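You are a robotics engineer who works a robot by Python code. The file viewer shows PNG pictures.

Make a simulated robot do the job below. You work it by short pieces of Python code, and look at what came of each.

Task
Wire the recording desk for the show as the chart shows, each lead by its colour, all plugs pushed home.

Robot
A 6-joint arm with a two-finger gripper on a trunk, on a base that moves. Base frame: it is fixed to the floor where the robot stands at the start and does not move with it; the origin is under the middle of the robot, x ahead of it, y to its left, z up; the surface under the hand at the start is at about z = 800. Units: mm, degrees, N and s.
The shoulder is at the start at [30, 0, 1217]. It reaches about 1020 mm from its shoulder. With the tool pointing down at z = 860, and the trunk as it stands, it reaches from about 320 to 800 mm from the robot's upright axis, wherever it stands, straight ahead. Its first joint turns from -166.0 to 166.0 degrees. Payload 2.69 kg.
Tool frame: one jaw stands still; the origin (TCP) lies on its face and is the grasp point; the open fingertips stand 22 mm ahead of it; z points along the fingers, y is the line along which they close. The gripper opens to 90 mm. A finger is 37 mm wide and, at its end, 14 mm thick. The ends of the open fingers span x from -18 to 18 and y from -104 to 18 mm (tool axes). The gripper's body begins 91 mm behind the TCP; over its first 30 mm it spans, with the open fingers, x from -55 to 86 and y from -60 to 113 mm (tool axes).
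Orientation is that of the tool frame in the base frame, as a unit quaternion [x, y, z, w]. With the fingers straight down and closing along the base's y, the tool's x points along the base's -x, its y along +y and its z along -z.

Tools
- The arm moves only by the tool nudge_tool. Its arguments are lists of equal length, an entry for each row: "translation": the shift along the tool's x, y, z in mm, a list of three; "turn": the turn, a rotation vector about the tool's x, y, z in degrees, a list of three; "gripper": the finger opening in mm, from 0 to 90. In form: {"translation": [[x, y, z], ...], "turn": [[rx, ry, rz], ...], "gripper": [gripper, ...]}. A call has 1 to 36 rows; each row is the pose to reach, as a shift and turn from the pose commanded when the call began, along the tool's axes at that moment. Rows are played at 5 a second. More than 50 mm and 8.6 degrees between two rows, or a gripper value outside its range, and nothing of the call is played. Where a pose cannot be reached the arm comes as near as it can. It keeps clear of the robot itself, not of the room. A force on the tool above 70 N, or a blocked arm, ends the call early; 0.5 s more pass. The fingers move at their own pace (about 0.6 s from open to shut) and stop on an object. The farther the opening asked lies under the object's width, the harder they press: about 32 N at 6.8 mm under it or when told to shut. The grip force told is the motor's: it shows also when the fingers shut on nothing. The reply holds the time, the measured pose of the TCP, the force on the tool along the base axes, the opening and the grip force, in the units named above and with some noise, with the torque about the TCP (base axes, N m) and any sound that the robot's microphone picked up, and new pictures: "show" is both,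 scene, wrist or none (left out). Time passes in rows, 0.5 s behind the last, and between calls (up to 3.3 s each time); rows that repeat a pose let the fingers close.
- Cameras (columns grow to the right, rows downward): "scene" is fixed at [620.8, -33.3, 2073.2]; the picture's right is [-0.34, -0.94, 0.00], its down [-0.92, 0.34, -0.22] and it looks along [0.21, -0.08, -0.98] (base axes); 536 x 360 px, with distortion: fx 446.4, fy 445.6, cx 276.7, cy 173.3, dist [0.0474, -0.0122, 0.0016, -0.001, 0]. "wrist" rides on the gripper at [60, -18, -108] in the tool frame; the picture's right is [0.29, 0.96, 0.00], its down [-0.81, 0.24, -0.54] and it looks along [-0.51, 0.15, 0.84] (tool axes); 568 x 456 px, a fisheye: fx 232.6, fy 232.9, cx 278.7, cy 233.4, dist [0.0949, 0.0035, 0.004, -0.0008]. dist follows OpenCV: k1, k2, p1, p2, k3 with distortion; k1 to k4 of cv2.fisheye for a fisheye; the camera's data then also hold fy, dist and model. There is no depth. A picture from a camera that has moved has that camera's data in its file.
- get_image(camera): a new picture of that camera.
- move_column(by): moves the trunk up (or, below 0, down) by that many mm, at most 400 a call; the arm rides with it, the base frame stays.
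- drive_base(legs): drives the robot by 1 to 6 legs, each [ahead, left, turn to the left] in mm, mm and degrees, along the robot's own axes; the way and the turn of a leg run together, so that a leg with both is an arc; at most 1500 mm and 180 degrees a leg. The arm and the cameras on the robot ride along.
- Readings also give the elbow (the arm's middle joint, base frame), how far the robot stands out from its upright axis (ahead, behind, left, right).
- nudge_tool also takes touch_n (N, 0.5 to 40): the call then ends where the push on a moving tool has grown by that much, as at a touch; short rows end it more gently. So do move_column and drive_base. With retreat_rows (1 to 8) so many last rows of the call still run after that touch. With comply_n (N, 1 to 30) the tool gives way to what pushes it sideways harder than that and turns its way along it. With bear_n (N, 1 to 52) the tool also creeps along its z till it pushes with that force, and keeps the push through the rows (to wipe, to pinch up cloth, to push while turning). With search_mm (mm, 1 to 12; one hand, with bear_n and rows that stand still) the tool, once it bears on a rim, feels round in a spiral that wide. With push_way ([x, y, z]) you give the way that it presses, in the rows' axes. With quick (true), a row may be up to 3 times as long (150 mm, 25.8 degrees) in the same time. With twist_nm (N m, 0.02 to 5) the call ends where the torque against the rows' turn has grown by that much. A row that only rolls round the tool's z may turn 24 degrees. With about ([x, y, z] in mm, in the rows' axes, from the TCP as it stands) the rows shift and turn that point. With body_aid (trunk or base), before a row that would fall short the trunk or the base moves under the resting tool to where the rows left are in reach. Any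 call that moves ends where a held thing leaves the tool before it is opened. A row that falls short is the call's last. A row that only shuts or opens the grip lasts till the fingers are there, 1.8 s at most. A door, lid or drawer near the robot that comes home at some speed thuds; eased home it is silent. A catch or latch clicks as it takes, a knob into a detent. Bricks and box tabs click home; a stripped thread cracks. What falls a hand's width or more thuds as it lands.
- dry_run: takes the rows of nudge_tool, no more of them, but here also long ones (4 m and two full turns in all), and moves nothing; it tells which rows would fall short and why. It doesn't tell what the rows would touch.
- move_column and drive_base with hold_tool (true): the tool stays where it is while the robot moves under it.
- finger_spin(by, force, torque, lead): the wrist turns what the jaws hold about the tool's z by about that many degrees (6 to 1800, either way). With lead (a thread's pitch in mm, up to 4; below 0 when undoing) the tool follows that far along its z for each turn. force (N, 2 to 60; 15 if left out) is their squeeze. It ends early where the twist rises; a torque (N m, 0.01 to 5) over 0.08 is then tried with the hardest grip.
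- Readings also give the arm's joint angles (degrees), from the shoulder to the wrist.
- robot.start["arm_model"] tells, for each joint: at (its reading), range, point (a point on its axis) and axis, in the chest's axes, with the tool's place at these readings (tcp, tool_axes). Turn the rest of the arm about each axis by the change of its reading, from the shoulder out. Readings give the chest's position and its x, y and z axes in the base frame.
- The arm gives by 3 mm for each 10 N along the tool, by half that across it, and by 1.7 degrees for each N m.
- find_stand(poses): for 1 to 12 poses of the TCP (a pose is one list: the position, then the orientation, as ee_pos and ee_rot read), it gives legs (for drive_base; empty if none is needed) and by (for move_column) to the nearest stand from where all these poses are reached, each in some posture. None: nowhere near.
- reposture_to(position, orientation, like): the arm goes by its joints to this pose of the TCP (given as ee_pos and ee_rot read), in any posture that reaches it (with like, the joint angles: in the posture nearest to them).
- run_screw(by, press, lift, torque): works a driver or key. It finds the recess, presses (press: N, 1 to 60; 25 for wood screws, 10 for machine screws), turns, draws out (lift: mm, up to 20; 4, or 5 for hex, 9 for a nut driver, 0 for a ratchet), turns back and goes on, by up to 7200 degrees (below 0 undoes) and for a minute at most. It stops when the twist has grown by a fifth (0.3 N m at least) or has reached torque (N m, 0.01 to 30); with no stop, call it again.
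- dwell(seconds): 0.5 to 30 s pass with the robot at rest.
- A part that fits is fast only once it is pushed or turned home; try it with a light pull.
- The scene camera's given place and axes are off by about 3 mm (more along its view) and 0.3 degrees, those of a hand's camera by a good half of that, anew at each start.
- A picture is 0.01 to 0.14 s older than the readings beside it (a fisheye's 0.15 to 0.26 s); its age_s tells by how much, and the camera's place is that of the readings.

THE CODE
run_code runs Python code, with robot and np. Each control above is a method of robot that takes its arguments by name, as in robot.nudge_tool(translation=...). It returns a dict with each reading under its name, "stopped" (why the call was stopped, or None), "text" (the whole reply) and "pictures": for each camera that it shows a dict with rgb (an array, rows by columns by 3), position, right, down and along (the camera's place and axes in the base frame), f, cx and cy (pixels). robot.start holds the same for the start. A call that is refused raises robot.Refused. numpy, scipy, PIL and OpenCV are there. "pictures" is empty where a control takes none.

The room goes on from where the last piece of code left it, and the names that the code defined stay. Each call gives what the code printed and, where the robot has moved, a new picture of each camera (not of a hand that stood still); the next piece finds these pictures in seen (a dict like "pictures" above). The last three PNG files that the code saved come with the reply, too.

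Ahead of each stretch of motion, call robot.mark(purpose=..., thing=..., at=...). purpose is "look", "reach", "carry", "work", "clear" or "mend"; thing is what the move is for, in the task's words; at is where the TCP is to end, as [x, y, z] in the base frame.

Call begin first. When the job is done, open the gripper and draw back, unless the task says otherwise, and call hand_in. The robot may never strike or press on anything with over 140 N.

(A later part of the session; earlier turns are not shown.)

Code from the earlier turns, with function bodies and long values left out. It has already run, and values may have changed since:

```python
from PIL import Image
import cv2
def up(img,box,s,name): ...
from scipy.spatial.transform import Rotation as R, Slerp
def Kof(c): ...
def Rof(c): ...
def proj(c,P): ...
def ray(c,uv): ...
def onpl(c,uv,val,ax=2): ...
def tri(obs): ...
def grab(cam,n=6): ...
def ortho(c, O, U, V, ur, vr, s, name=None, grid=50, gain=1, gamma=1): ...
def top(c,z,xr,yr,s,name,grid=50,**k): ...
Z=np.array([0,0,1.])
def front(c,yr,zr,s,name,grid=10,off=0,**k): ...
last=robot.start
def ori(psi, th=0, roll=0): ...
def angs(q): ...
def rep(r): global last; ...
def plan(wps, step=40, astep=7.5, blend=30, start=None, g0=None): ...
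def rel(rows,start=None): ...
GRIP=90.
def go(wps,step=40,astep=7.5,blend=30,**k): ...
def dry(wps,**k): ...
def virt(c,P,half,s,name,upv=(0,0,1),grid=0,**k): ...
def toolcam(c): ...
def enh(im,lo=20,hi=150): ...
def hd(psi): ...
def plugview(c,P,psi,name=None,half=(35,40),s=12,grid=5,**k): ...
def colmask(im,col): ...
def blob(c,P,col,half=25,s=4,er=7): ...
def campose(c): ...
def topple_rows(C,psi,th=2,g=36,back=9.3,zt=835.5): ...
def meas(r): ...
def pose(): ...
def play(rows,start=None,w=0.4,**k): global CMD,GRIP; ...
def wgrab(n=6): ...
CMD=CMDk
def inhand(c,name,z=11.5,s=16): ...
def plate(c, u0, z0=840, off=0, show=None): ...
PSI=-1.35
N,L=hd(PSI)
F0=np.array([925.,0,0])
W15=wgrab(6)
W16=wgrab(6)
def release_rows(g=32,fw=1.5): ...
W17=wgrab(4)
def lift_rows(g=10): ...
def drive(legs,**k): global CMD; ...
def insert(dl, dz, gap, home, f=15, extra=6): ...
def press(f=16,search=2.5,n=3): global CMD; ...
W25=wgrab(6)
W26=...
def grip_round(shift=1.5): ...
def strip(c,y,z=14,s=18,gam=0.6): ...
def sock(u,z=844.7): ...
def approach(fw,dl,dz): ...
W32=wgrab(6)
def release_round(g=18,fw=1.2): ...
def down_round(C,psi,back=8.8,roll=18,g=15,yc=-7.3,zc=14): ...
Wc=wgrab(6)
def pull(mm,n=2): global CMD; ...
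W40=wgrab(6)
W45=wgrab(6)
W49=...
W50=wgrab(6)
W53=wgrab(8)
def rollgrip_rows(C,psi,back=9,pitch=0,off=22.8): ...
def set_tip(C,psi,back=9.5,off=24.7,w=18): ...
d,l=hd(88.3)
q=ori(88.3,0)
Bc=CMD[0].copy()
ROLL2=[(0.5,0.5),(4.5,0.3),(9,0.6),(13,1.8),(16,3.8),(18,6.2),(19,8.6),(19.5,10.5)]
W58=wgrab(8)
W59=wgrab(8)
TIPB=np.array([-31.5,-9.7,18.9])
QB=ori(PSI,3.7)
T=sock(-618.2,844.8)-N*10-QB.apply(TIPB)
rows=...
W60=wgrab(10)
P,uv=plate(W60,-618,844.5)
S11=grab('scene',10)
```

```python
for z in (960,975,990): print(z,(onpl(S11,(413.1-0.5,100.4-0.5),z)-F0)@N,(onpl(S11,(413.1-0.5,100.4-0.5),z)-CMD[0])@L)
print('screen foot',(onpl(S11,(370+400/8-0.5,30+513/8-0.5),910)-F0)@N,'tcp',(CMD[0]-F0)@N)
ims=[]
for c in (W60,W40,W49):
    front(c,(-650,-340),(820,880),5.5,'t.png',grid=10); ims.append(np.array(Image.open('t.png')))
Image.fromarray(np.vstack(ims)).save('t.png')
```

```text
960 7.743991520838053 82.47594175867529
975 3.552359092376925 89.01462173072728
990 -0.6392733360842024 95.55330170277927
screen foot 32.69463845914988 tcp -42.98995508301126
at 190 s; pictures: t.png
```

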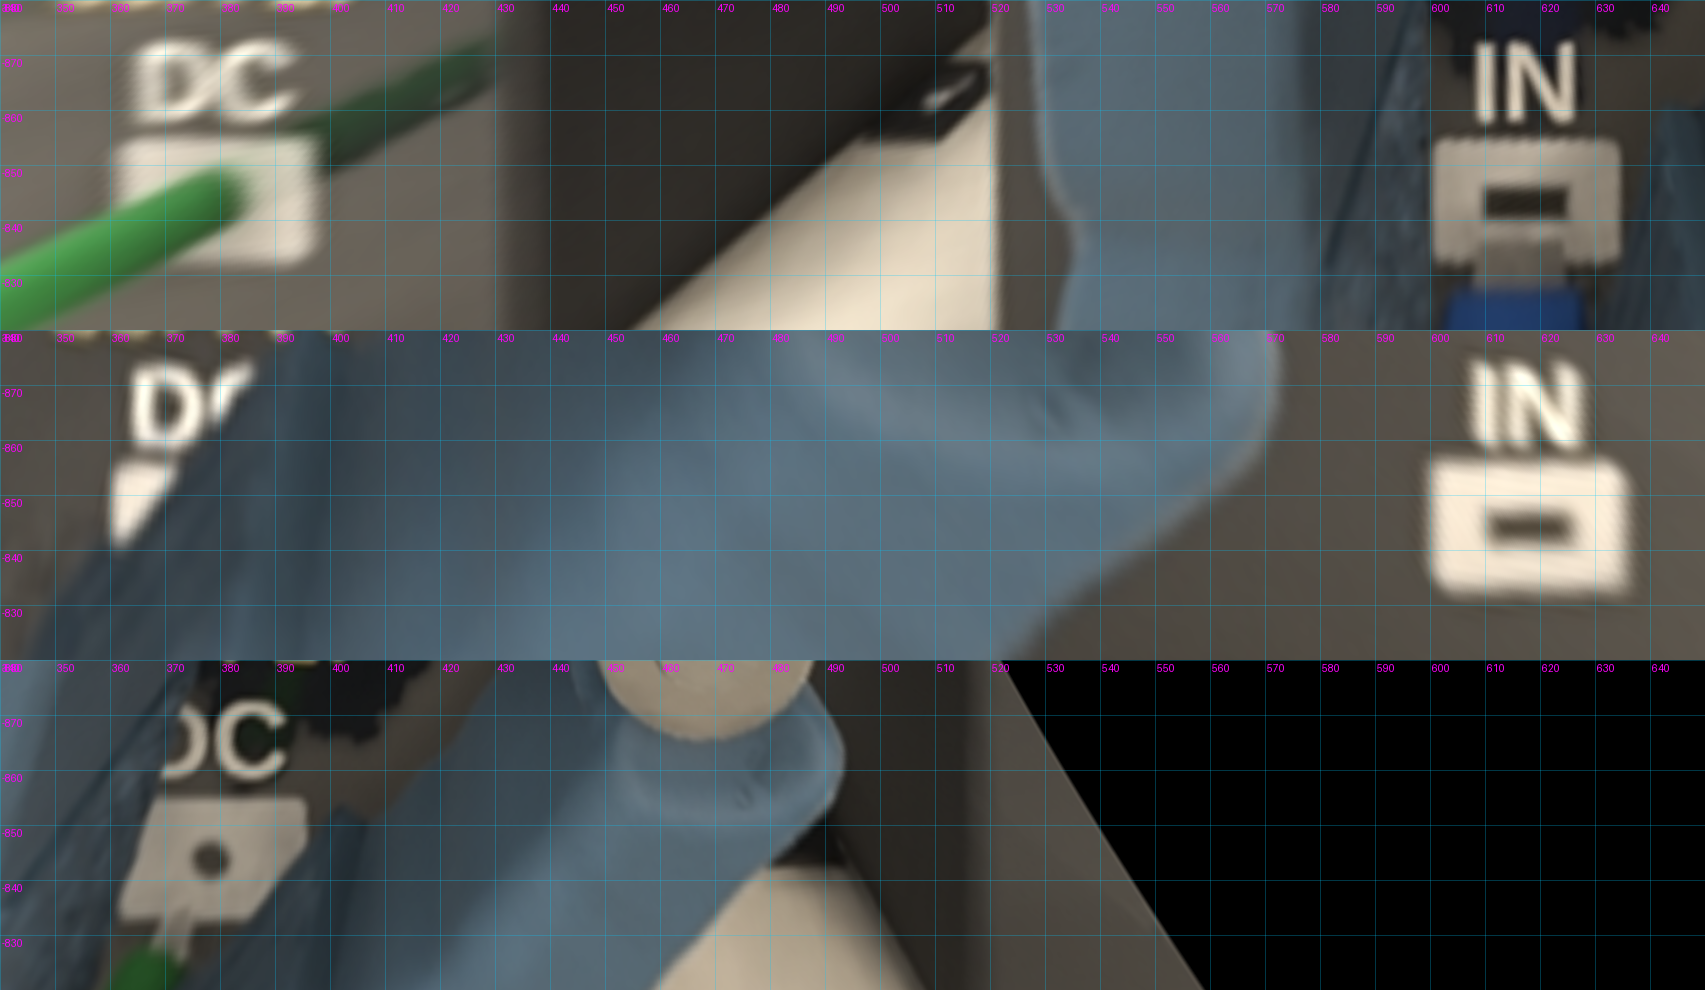

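```python
robot.mark(purpose='work',thing='blue plug into monitor IN',at=[887,-607.5,861.5])
approach(5.5,-0.1,-2.1)
W61=wgrab(6); inhand(W61,'a.png',z=18.9,s=12)
r=press(14,2.5)
W62=wgrab(6); inhand(W62,'b.png',z=18.9,s=12)
S12=grab('scene',10); up(S12['rgb'],(370,30,536,170),8,'c.png')
```

```text
t 190.6 pos [872.7, -608.0, 862.1] psi/th/roll [-1.61  4.02 -0.17] F [-0.4, 0.2, 0.5] T [0.01, 0.01, -0.02] open 19.1 gf 30.0 stop None
   | joints allow a turn about the tool's z of: [190.0, -150.0]
   aim [ 873.2 -607.2  861.1] meas [ 873.1 -607.3  861.5] [-1.61  4.04 -0.07]
t 195.1 pos [884.8, -608.5, 862.6] psi/th/roll [-2.18  2.18 -0.42] F [-2.9, 0.8, 0.2] T [0.07, -0.05, 0.04] open 19.1 gf 29.7 stop stopped in row 3: it sank and bears again, or is held from two sides; the commanded pose is now the measured one
   | mean force: [-7.37, -0.09, 0.86]
   | joints allow a turn about the tool's z of: [190.0, -150.0]
   | the tool went since the first touch: [5.8, -0.1, 0.8]
   | heard: snap
   | stopped in row 3: it sank and bears again, or is held from two sides; the commanded pose is now the measured one
   went [12.5 -0.4  1.2]
at 195 s; pictures: scene, wrist, a.png, b.png, c.png
```

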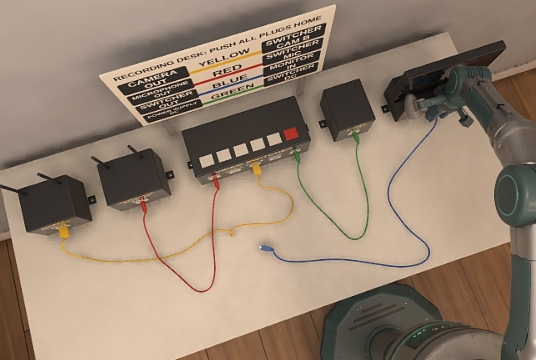

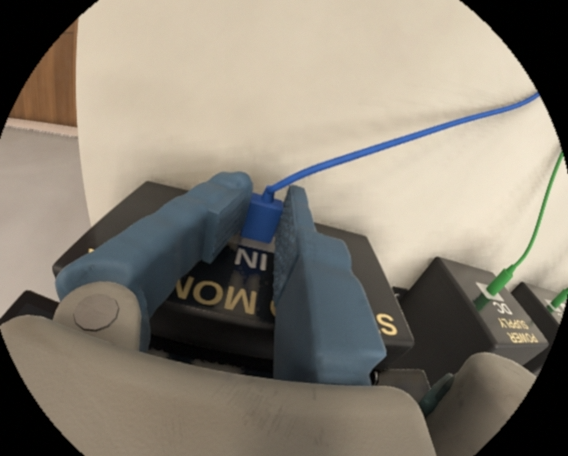

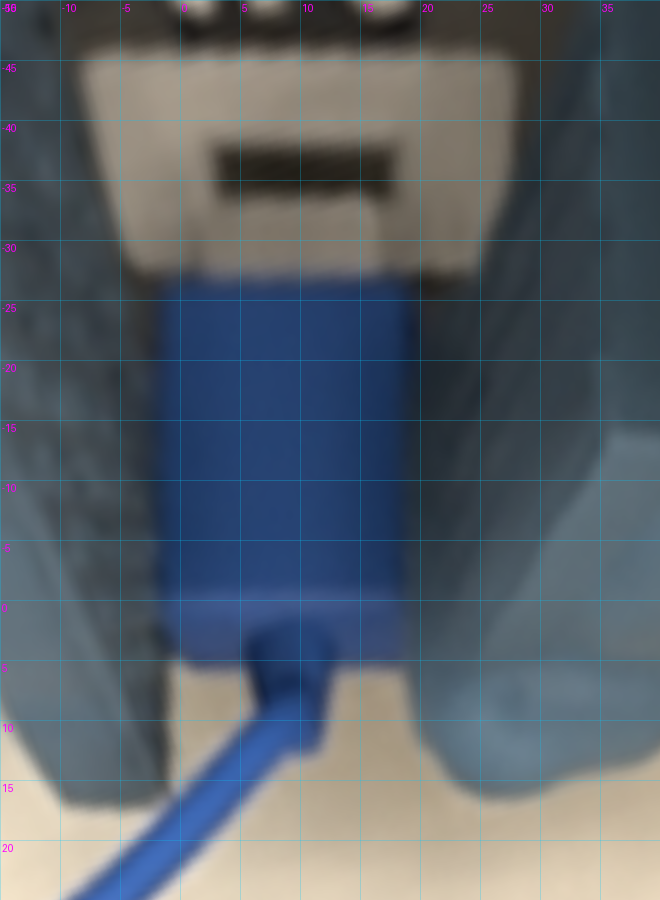

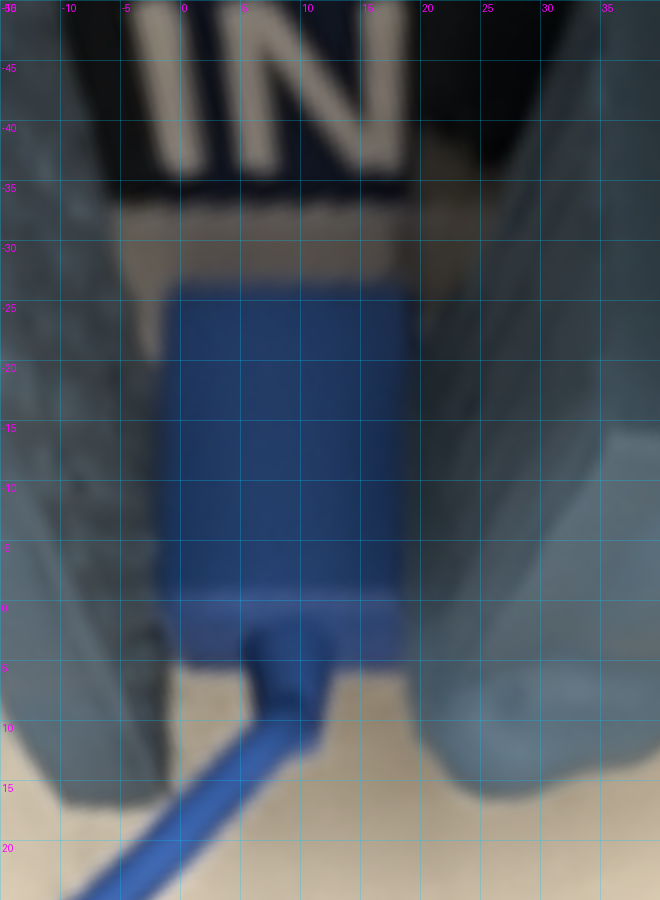

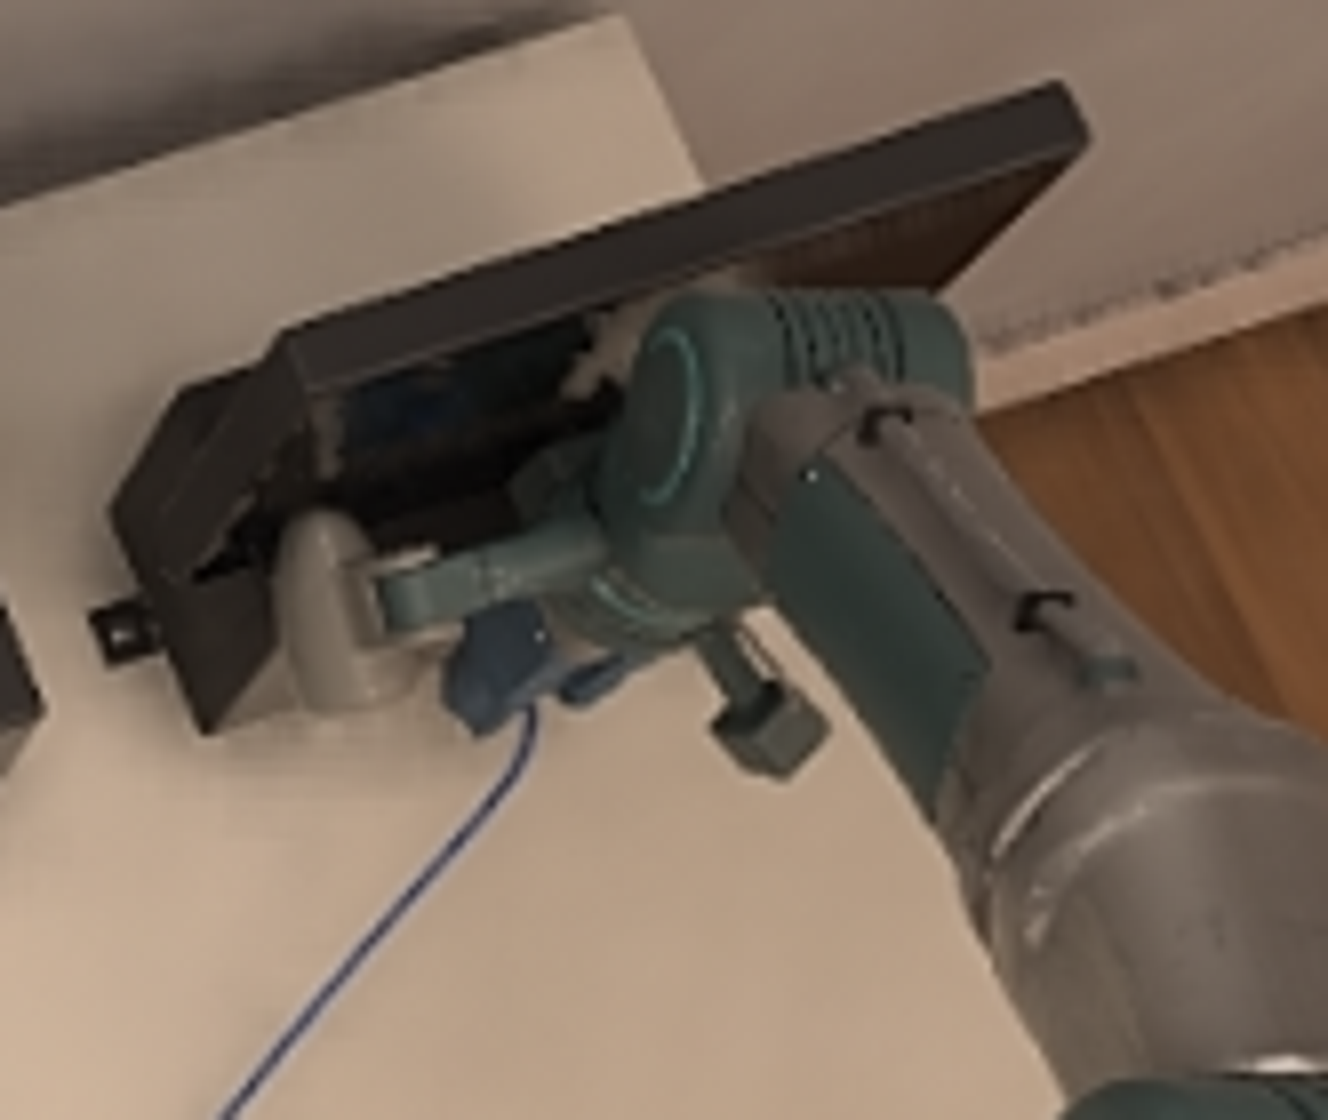

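```python
p0,q0=CMD; tip=p0+q0.apply([-25,-9.7,18.5]); q1=ori(-1.7,3.9,-0.2); P=tip-q1.apply([-25,-9.7,18.5])
e0=np.array(last['ee_pos'])+R.from_quat(last['ee_rot']).apply([-25,-9.7,18.5])
r=play([(P+N*a,q1,10) for a in (0.5,1.7,2.9,4.1,5.2,6.2,7.2,8.2)],touch_n=17)
e1=np.array(last['ee_pos'])+R.from_quat(last['ee_rot']).apply([-25,-9.7,18.5]); print((e1-e0)@N)
W63=wgrab(10); inhand(W63,'b.png',z=18.9,s=12)
def gapm(c,z,y=-9):
    im=ortho(toolcam(c),[0,y,z],[0,-1,0],[1,0,0],(-5,5),(-37,-20),10).astype(float).mean(1); xs=np.arange(-37,-20,.1)[:len(im)]
    lum=im.sum(1); ch=np.abs(im[:,0]-im[:,2])/lum if im[-1,0]>im[-1,2] else (im[:,2]-im[:,0])/lum
    a=xs[np.argmax(np.gradient(lum)*(xs<-28.5)*(xs>-34.5))]; b=xs[np.argmax(np.gradient(ch)*(xs>-28.3))]
    return round(a,1),round(b,1),round(b-a,1)
print([gapm(c,17) for c in (W15,W16,W25,W62,W63)])
```

```text
t 197.3 pos [885.3, -608.5, 861.7] psi/th/roll [-1.97  3.45 -0.51] F [-4.9, -1.2, 1.0] T [-0.02, 0.04, 0.03] open 19.1 gf 29.9 stop stopped in row 8: the force on the tool changed by as much as was asked; the commanded pose now lies on the row's line, as far along as the tool got
   | joints allow a turn about the tool's z of: [190.0, -150.0]
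   | stopped in row 8: the force on the tool changed by as much as was asked; the commanded pose now lies on the row's line, as far along as the tool got
   aim [ 893.1 -608.4  861.9] meas [ 885.7 -608.1  861.5] [-1.94  3.5  -0.41]
0.9190245430744477
[(np.float64(-31.8), np.float64(-26.5), np.float64(5.3)), (np.float64(-31.8), np.float64(-26.6), np.float64(5.2)), (np.float64(-30.4), np.float64(-25.7), np.float64(4.7)), (np.float64(-31.6), np.float64(-24.7), np.float64(6.9)), (np.float64(-30.7), np.float64(-24.8), np.float64(5.9))]
at 197 s; pictures: scene, wrist, b.png
```

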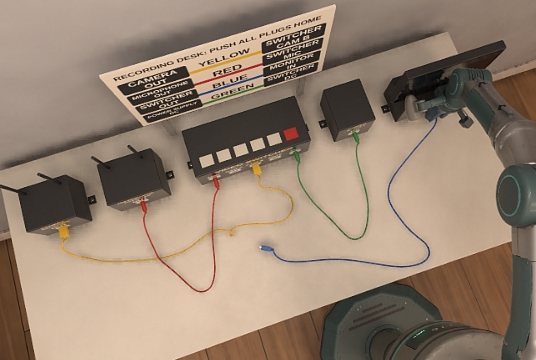

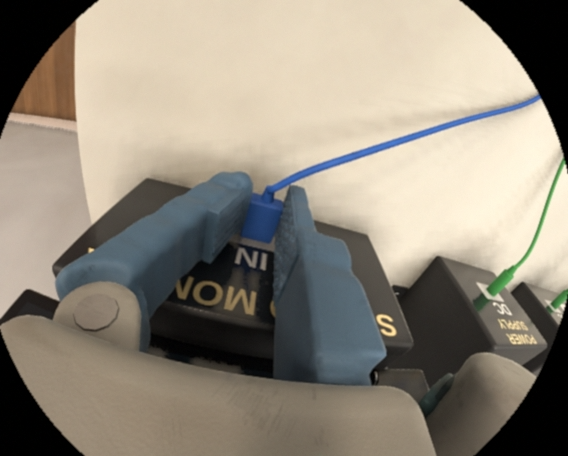

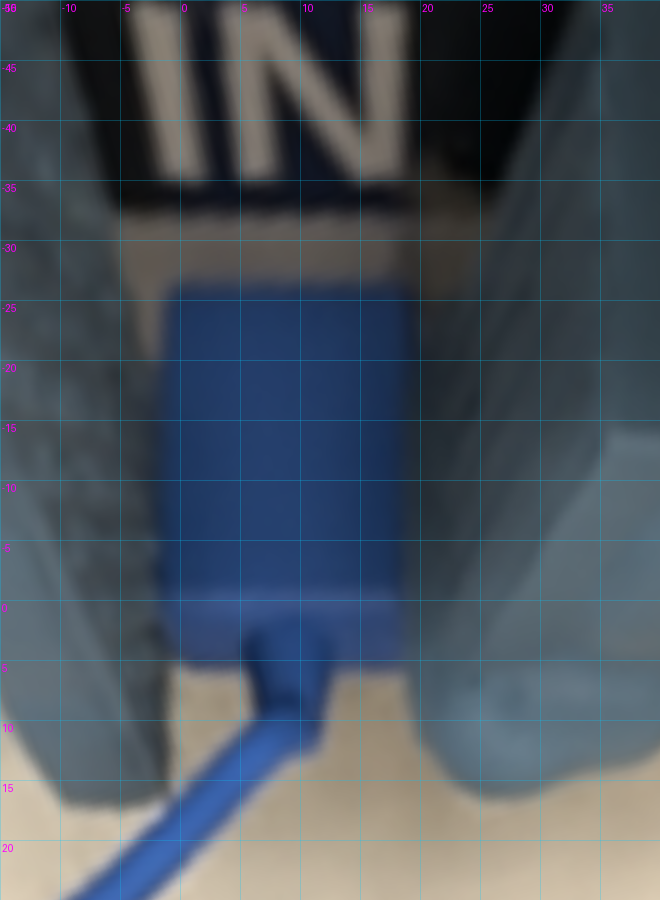

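```python
def firm(f=22,pt=(-25,-9.7,18.5)):
    p0,q0=CMD; pt=list(pt)
    e0=np.array(last['ee_pos'])+R.from_quat(last['ee_rot']).apply(pt)
    r=play([(p0+N*a,q0,GRIP) for a in (2.5,4.5,6,7.2,8.4,9.6,10.8)],touch_n=f)
    e1=np.array(last['ee_pos'])+R.from_quat(last['ee_rot']).apply(pt); print('   deeper by',round((e1-e0)@N,2)); return r
r=firm(22)
W64=wgrab(10); print(gapm(W64,17))
a=[]
for c,P in [(W59,[925,41,845]),(W53,[925,41,845]),(W45,[925,41,845]),(W32,[923,-79,845]),(W45,[923,-79,845]),(W50,[920,-199,845]),(W64,[916,-378,845]),(W45,[931,250,845])]:
    a.append(ortho(c,P,-L,-N,(-20,20),(-15,35),10,None,gamma=0.8))
Image.fromarray(np.vstack([np.hstack(a[:4]),np.hstack(a[4:])])).save('a.png')
```

```text
t 199.3 pos [885.5, -608.5, 861.8] psi/th/roll [-2.19  2.88 -0.52] F [-8.8, -0.4, 3.9] T [-0.04, 0.01, 0.05] open 19.1 gf 29.5 stop stopped in row 7: the force on the tool changed by as much as was asked; the commanded pose now lies on the row's line, as far along as the tool got
   | joints allow a turn about the tool's z of: [190.0, -150.0]
   | stopped in row 7: the force on the tool changed by as much as was asked; the commanded pose now lies on the row's line, as far along as the tool got
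   aim [ 896.5 -608.4  861.5] meas [ 886.4 -607.4  861.8] [-2.18  2.96 -0.38]
   deeper by -0.01
(np.float64(-30.8), np.float64(-24.8), np.float64(6.0))
at 199 s; pictures: scene, wrist, a.png
```

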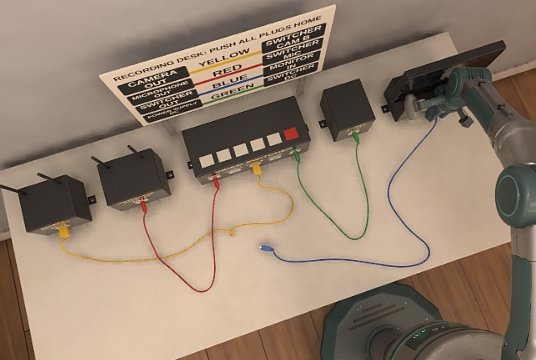

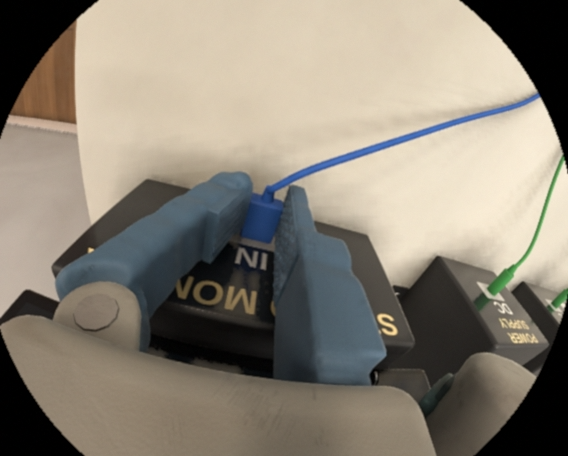

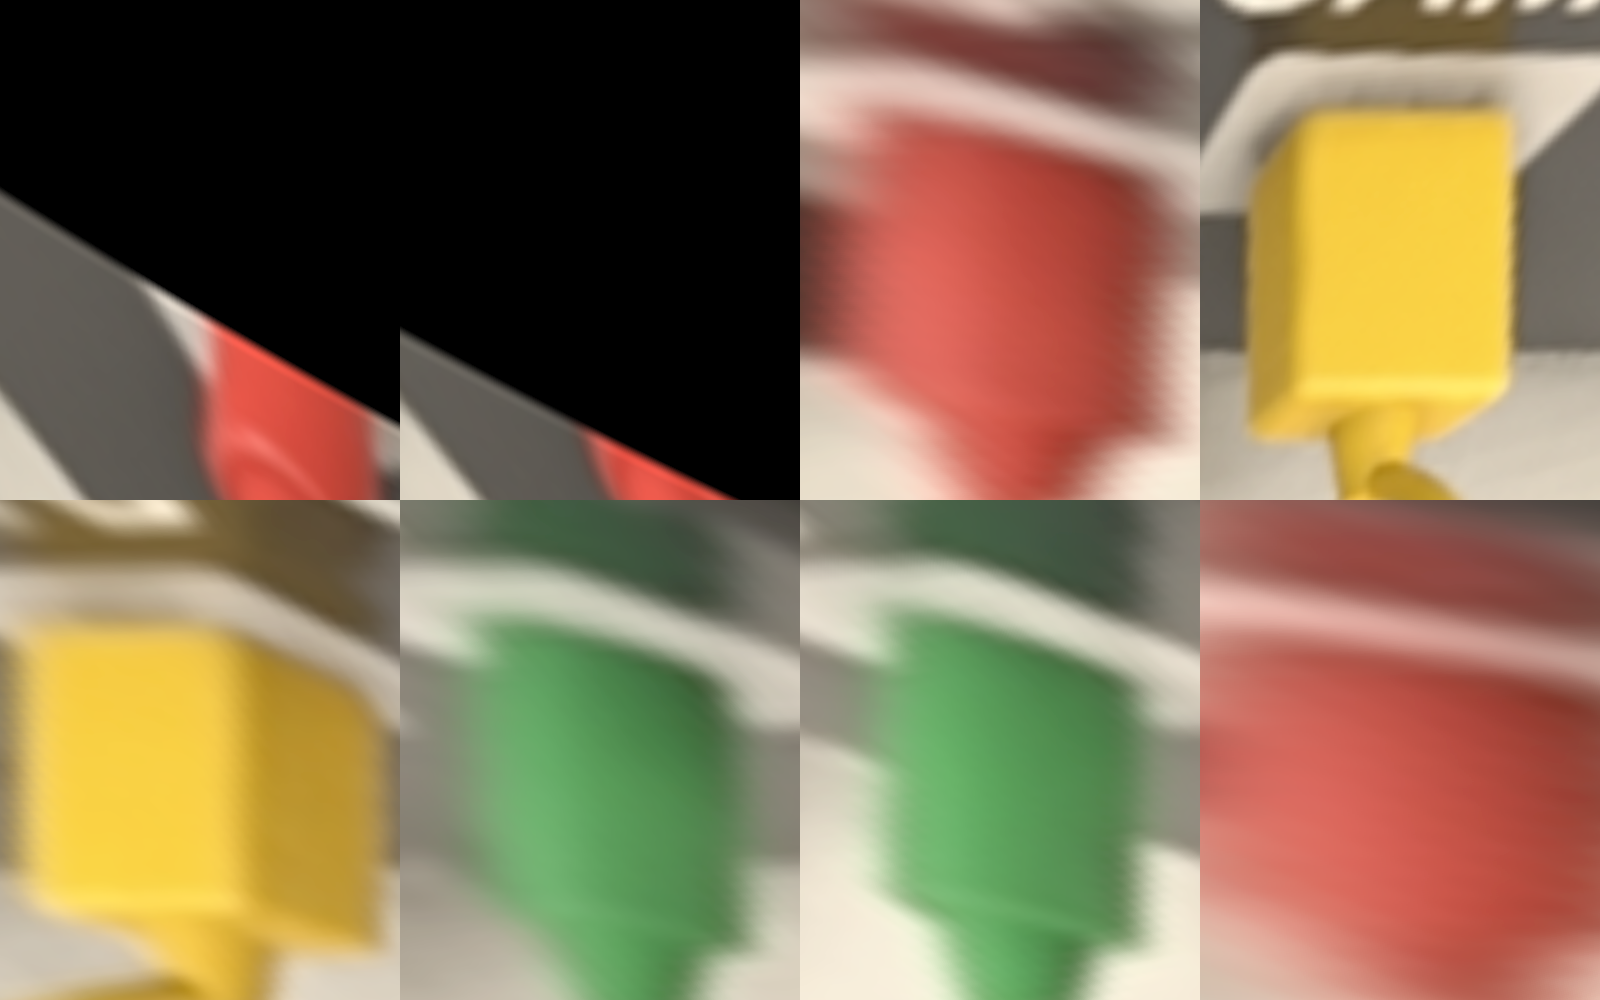

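```python
def seatgap(c,u,col):
    P=sock(u,850.2); s=10
    im=ortho(c,P,-L,-N,(-14,14),(-12,10),s).astype(float)
    cam=c['position']-P; D=-cam@N; H=cam[2]
    r,g,b=[im[...,i] for i in range(3)]; lum=r+g+b+1
    ch={'r':(r-g),'g':(g-r),'y':(r-b),'b':(b-r)}[col]/lum
    vs=np.arange(-12,10,.1)[:im.shape[0]]
    prof=ch[150:190].mean(0); m=prof>(prof.max()+np.percentile(prof,10))/2
    cu=140
    pc=cv2.GaussianBlur(ch,(0,0),3)[:,cu-15:cu+15].mean(1); ib=np.argmax(np.gradient(pc)*(vs>-3.5)*(vs<4))
    pl=cv2.GaussianBlur(lum,(0,0),3)[:,cu-25:cu+25].mean(1); ia=np.argmax(np.gradient(pl)*(vs<vs[ib]-2.5)*(vs>vs[ib]-7.5))
    return round(vs[ib]-vs[ia]-5.75*D/(H-5.75),2), enh(im,0,130)
out=[]
for nm,c,u,col in [('camB',W16,-78.9,'y'),('camOUT',W25,471.5,'y'),('MIC',W32,41.3,'r'),('micOUT',Wc,250,'r'),('swDC',W45,-198.5,'g'),('psDC',W50,-378.3,'g'),('mon short',W62,-618,'b'),('mon home',W64,-618,'b')]:
    g,im=seatgap(c,u,col); print(nm,g); out.append(im)
Image.fromarray(np.vstack([np.hstack(out[:4]),np.hstack(out[4:])])).resize((1680,660)).save('a.png')
```

```text
camB 0.71
camOUT 0.81
MIC 0.17
micOUT -0.1
swDC 0.01
psDC 0.23
mon short 2.24
mon home 1.33
at 199 s; pictures: a.png
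```

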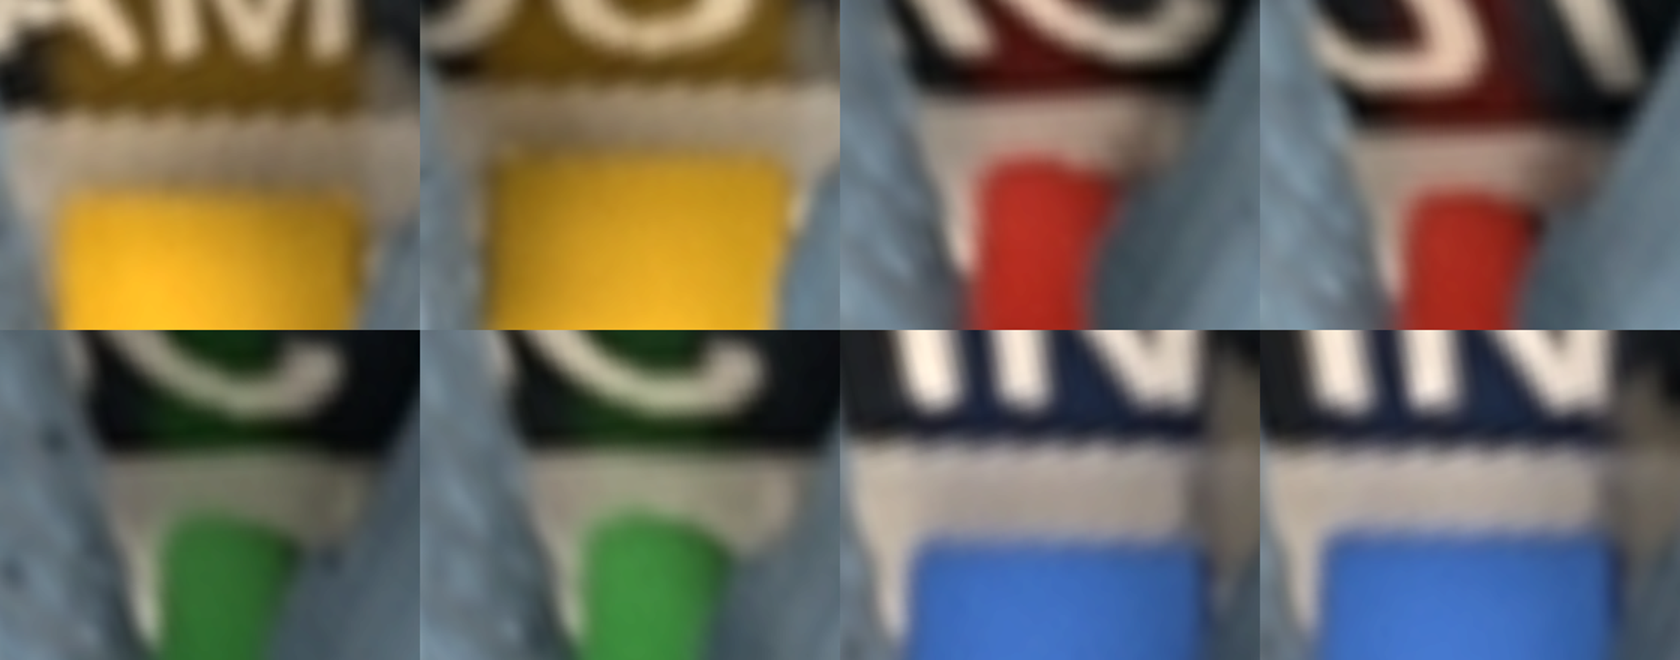

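```python
mv,f=pull(4.4)
if mv<0.7:
    p,q=CMD; p=p+N*0.8
    rows=[(p,q,32),(p,q,32),(p+L*2,q,32),(p+L*3+Z*8-N*2,q,32),(p+L*3+Z*28-N*6,q,32),(p+L*3+Z*55-N*16,q,32)]
    robot.mark(purpose='clear',thing='blue plug in monitor IN',at=np.round(rows[-1][0]).tolist())
    play(rows); W65=wgrab(6); virt(W65,[896,-618,845],(60,45),8,'b.png'); print(seatgap(W65,-618,'b')[0],seatgap(W17,-78.9,'y')[0],seatgap(W26,471.5,'y')[0])
    B2=blob(S12,[690,-30,812],'b')[0]*[1,1,0]+[-4.5,0,0]; print(B2)
    d,l=hd(68); q=ori(68,0); T=B2-d*9+l*15+Z*853
    robot.mark(purpose='reach',thing='blue lead, second plug',at=np.round(T).tolist())
    wp=[([800,-480,950],ori(15,0),28),(T+[10,-50,45],ori(62,0),28),(T,q,28)]
    go(wp,step=44)
    W66=wgrab(8)
    plugview(W66,B2+Z*820.5,68,'a.png',half=(55,40),s=12)
```

```text
t 199.9 pos [885.0, -608.6, 861.2] psi/th/roll [-1.63  4.02 -0.75] F [5.2, -1.3, -1.4] T [-0.01, -0.04, 0.04] open 19.1 gf 30.5 stop None
   | joints allow a turn about the tool's z of: [190.0, -150.0]
   moved back 0.5 pull 5.2
t 202.6 pos [865.0, -604.7, 916.7] psi/th/roll [-1.97  4.14 -0.5 ] F [-0.8, 0.6, -0.5] T [-0.01, 0.03, 0.0] open 32.1 gf 0.0 stop None
   | joints allow a turn about the tool's z of: [190.0, -150.0]
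   aim [ 868.5 -604.7  916.3] meas [ 865.4 -604.2  916.6] [-1.96  4.17 -0.46]
1.66 0.97 0.79
[692.51979375 -30.6886782    0.        ]
t 206.9 pos [671.6, -34.3, 850.1] psi/th/roll [67.83 -0.22 -0.54] F [0.4, -1.0, -0.7] T [-0.03, 0.02, 0.01] open 29.1 gf 0.0 stop None
   | joints allow a turn about the tool's z of: [200.0, -140.0]
   aim [675.2 -33.4 853. ] meas [671.4 -34.5 850.5] [67.92 -0.12 -0.53]
at 207 s; pictures: scene, wrist, b.png, a.png
```

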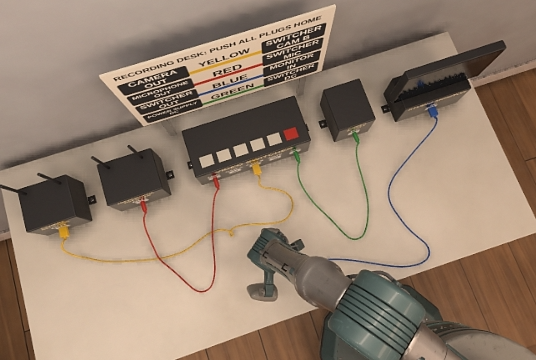

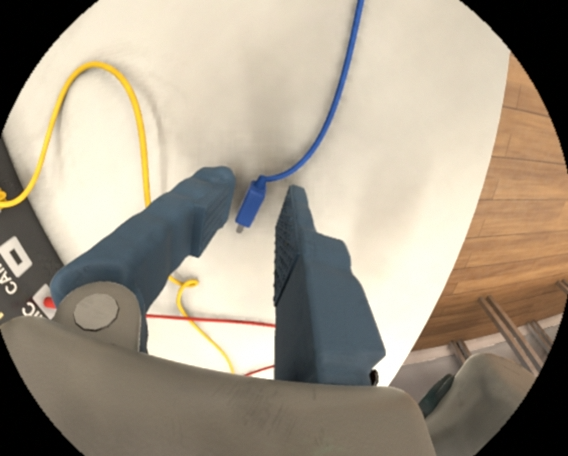

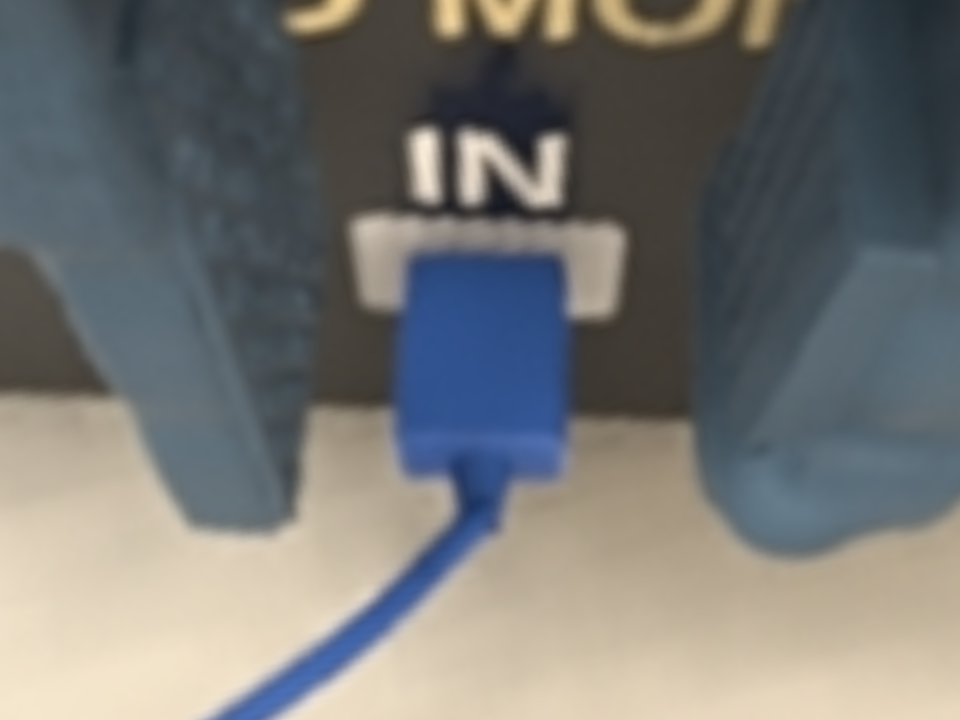

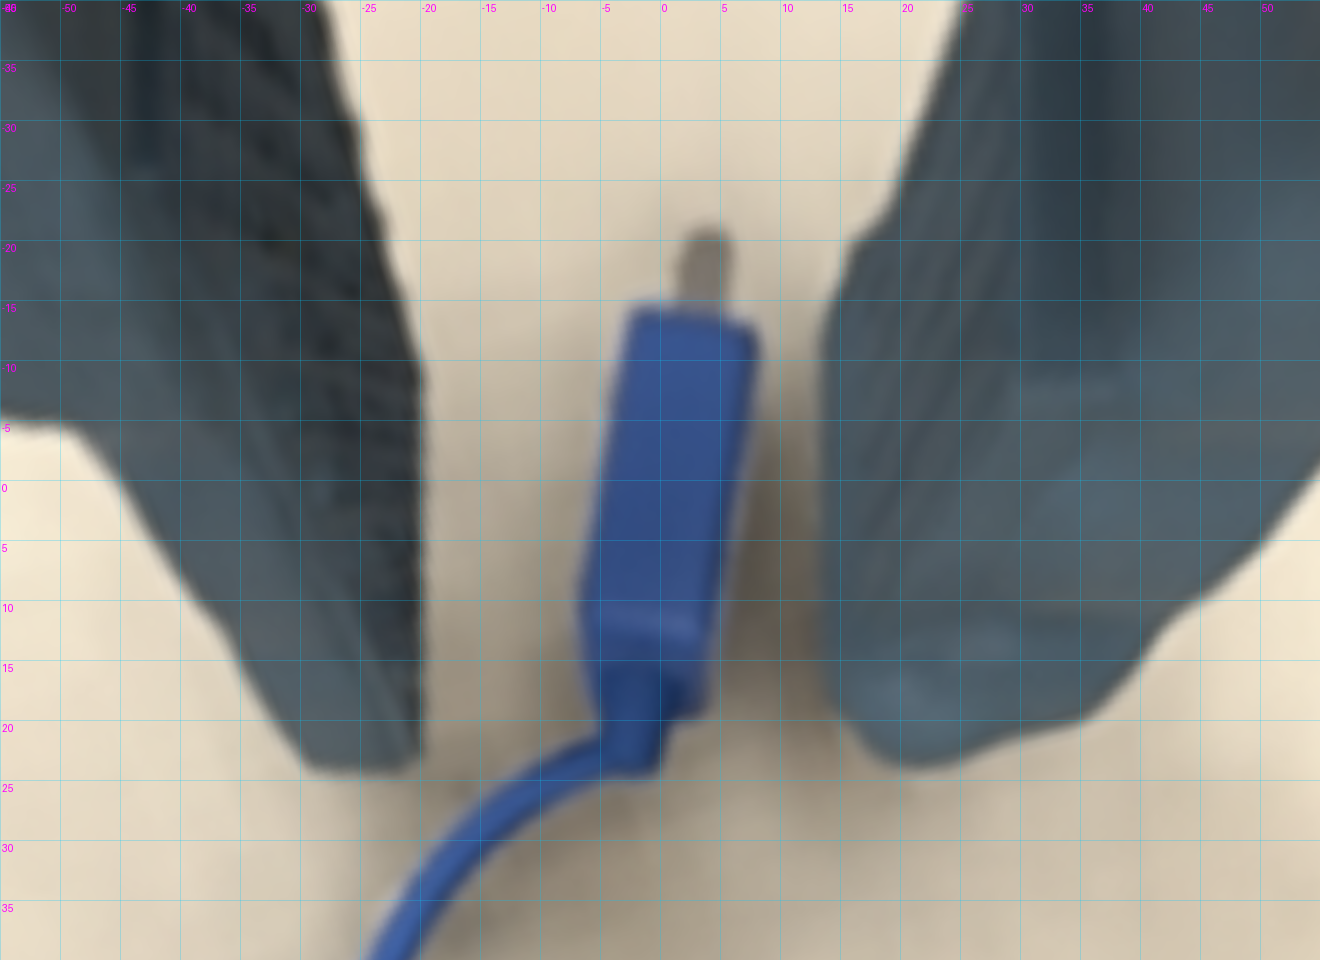

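```python
d,l=hd(68); B2=B2-0.65*l+0.45*d
d,l=hd(58.5); q=ori(58.5,0); B=B2-d*10+l*24.5; p0,q0=CMD; w=17.7
rows=[((p0+B+Z*843)/2,R.concatenate([q0,q]).mean(),w),(B+Z*843,q,w),(B+Z*839.5,q,w),(B+Z*836.8,q,w),(B+Z*835.2,q,w)]
rows+=[(B-l*a+Z*(835.3-b),q,w) for a,b in [(0,0.4)]+ROLL2[1:]]
robot.mark(purpose='reach',thing='blue lead, second plug: roll it flat and grip it',at=np.round(B-l*22+Z*823).tolist())
r=play(rows)
W67=wgrab(6); inhand(W67,'b.png',s=10)
if r['grip_force']>2.5:
    P=CMD[0].copy()
    r=play([(np.r_[(P-l*a)[:2],z],q,w) for a,z in [(1,822.7),(1.7,820.7),(2.2,818.7),(2.4,817.4)]])
    W68=wgrab(8); inhand(W68,'a.png',s=12)
```

```text
t 209.9 pos [683.0, -36.0, 825.4] psi/th/roll [58.82  0.1  -0.06] F [-0.9, -0.3, 4.5] T [0.03, -0.01, -0.01] open 19.2 gf 5.6 stop None
   | joints allow a turn about the tool's z of: [190.0, -140.0]
   aim [683.8 -36.4 824.8] meas [682.7 -36.  825.4] [5.882e+01 1.500e-01 4.000e-02]
t 211.3 pos [683.5, -36.9, 821.7] psi/th/roll [59.08  0.27  0.24] F [-5.3, 1.8, 15.5] T [0.05, 0.05, 0.0] open 19.9 gf 9.0 stop None
   | joints allow a turn about the tool's z of: [190.0, -140.0]
   aim [685.8 -37.7 817.4] meas [683.2 -36.8 822.1] [59.06  0.27  0.28]
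at 211 s; pictures: scene, wrist, b.png, a.png
```

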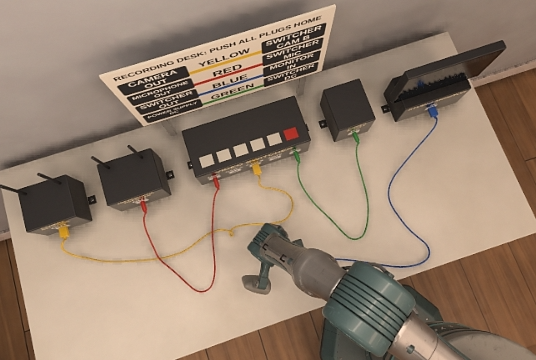

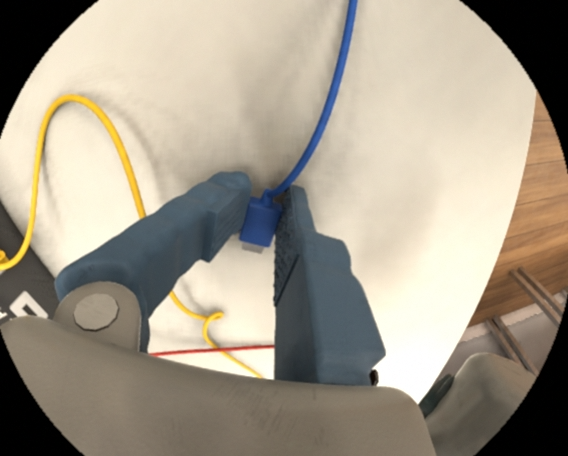

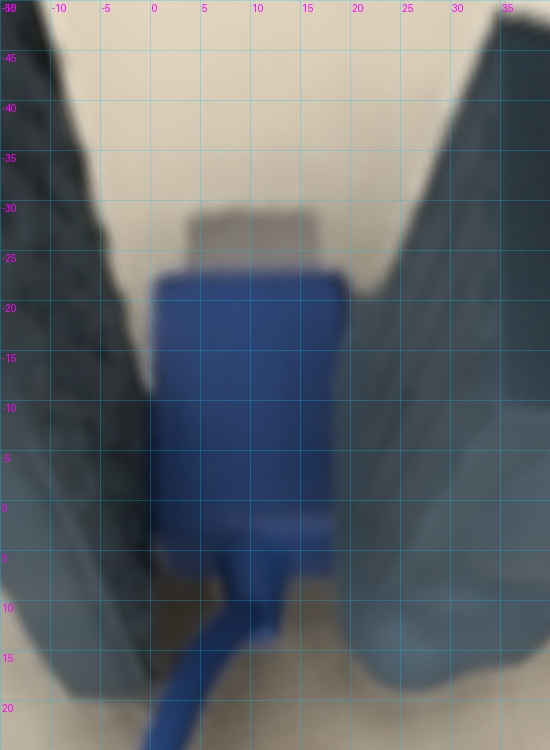

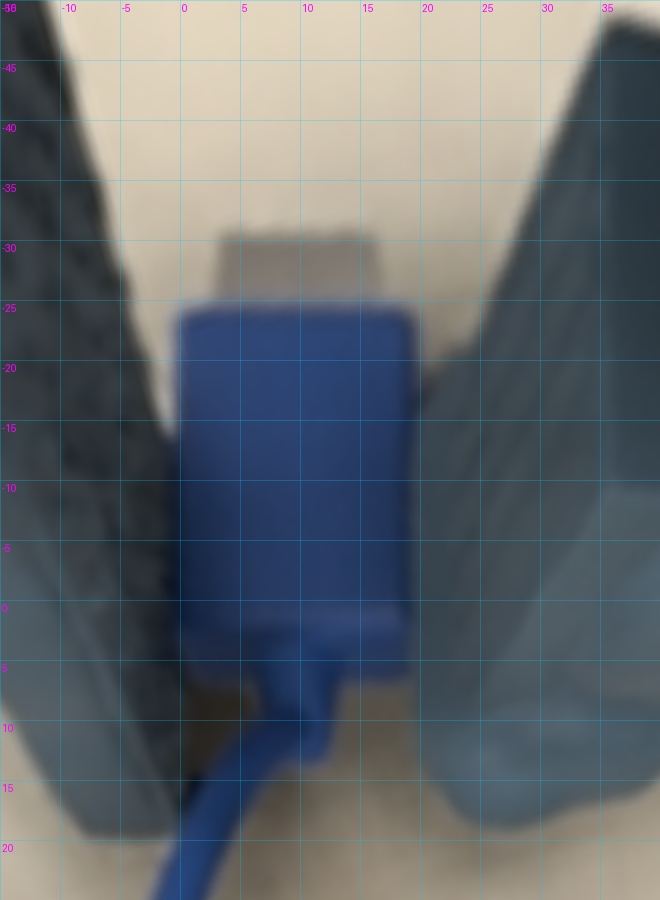

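```python
TIPB=np.array([-33.5,-9.5,16.7]); QB=ori(PSI,0.6)
T=sock(-138.9,844.5)-N*9-QB.apply(TIPB)
robot.mark(purpose='carry',thing='blue plug to switcher OUT',at=np.round(T).tolist())
rows=lift_rows()
rows+=plan([([705,-48,880],ori(48,0),10),([845,-125,905],ori(2,0.6),10),(T-N*8+Z*14,QB,10),(T,QB,10)],step=32,blend=14,start=rows[-1][:2],g0=10)
r=play(rows)
W69=wgrab(10)
front(W69,(-260,80),(800,915),4.5,'a.png',grid=10)
inhand(W69,'b.png',z=16.7,s=14)
P,uv=plate(W69,-139,844.5); print(P,CMD[0]+CMD[1].apply(TIPB))
print(plate(W69,-19,844.5))
```

```text
t 215.1 pos [879.6, -126.7, 860.9] psi/th/roll [-1.26  0.46  0.12] F [-0.2, -0.3, -0.6] T [0.03, -0.01, 0.0] open 19.5 gf 30.7 stop None
   | joints allow a turn about the tool's z of: [150.0, -190.0]
   aim [ 879.3 -128.4  860.8] meas [ 879.7 -126.7  860.5] [-1.24  0.51  0.19]
hole u,z -138.68 844.67 size 15.4 6.6
[ 921.73271343 -138.64228659  844.66880342] [ 913.05279939 -137.28929708  844.16842204]
hole u,z -19.46 845.35 size 15.2 5.9
(array([924.54162787, -19.45031706, 845.35303322]), array([391.32910767, 291.40946065]))
at 215 s; pictures: scene, wrist, a.png, b.png
```

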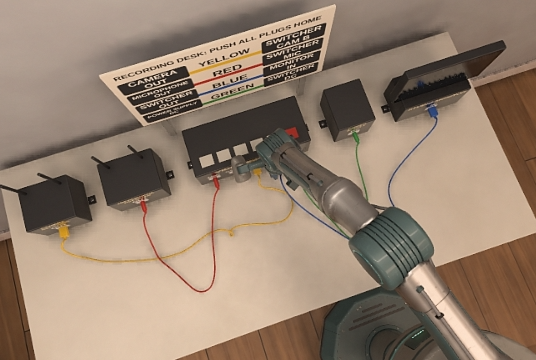

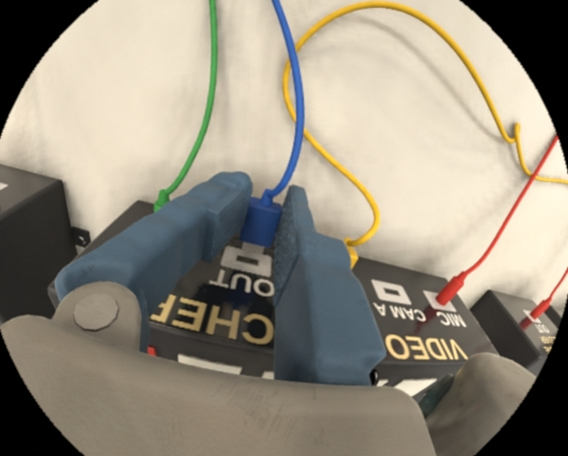

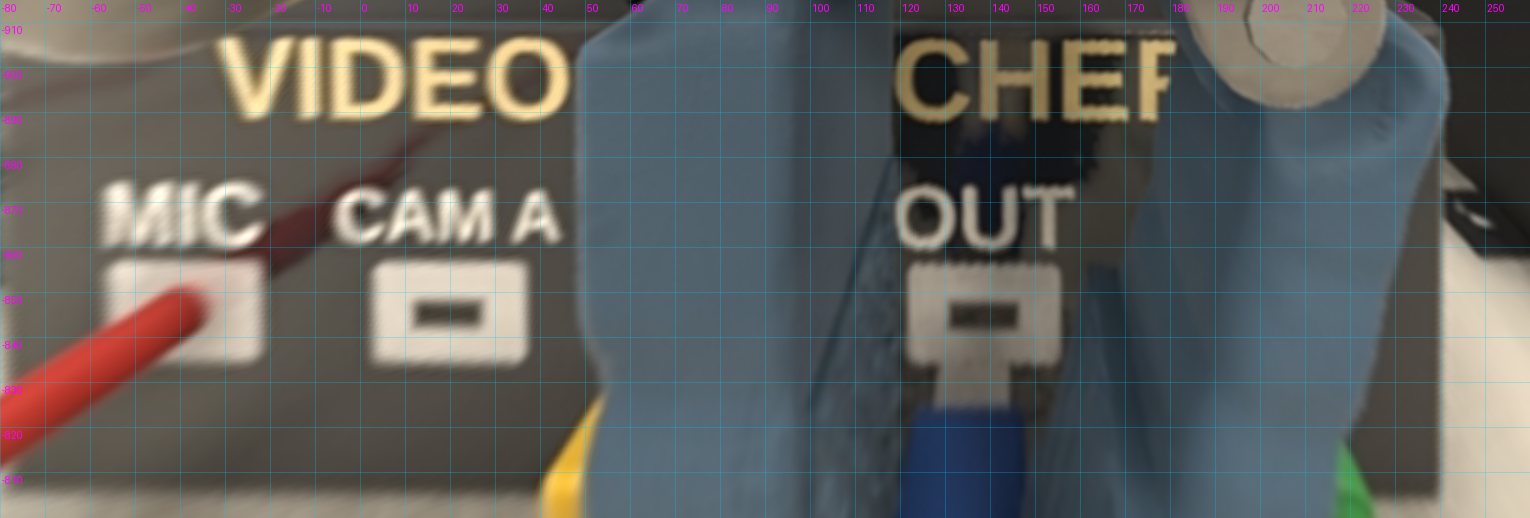

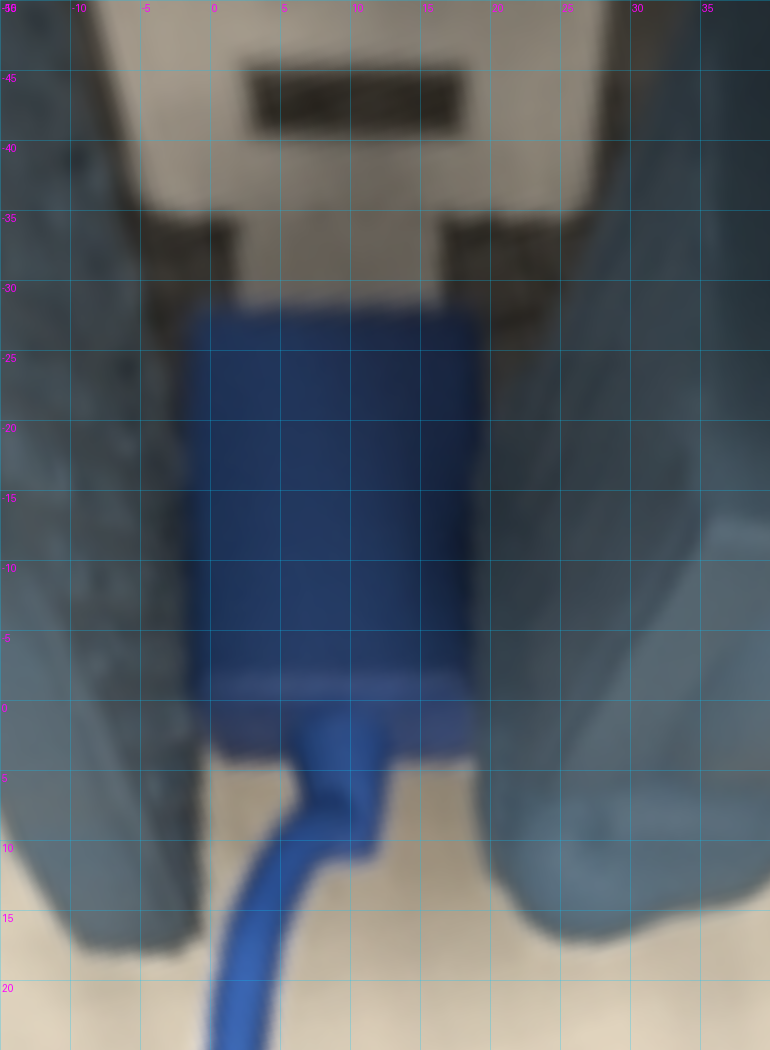

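```python
robot.mark(purpose='work',thing='blue plug into switcher OUT',at=[898,-128.5,861])
approach(5.5,-1.0,0.1)
r=press(19,2.5)
W70=wgrab(10); inhand(W70,'b.png',z=16.7,s=12); print(seatgap(W70,-138.9,'b')[0])
```

```text
t 215.9 pos [885.4, -128.8, 860.2] psi/th/roll [-1.15  0.46  0.12] F [0.1, 0.3, 0.1] T [0.03, 0.0, 0.02] open 19.5 gf 31.1 stop None
   | joints allow a turn about the tool's z of: [150.0, -190.0]
   aim [ 885.1 -128.2  860.7] meas [ 885.5 -128.8  860.3] [-1.12  0.48  0.17]
t 219.6 pos [897.5, -127.7, 862.6] psi/th/roll [-2.16 -1.7  -0.95] F [-5.2, -0.3, 3.2] T [-0.02, -0.08, 0.0] open 19.5 gf 30.7 stop stopped in row 3: it sank and bears again, or is held from two sides; the commanded pose is now the measured one
   | mean force: [-6.86, 0.25, 1.86]
   | joints allow a turn about the tool's z of: [150.0, -190.0]
   | the tool went since the first touch: [7.4, 0.4, 1.0]
   | heard: snap
   | stopped in row 3: it sank and bears again, or is held from two sides; the commanded pose is now the measured one
   went [12.6  0.6  2.1]
1.1
at 220 s; pictures: scene, wrist, b.png
```

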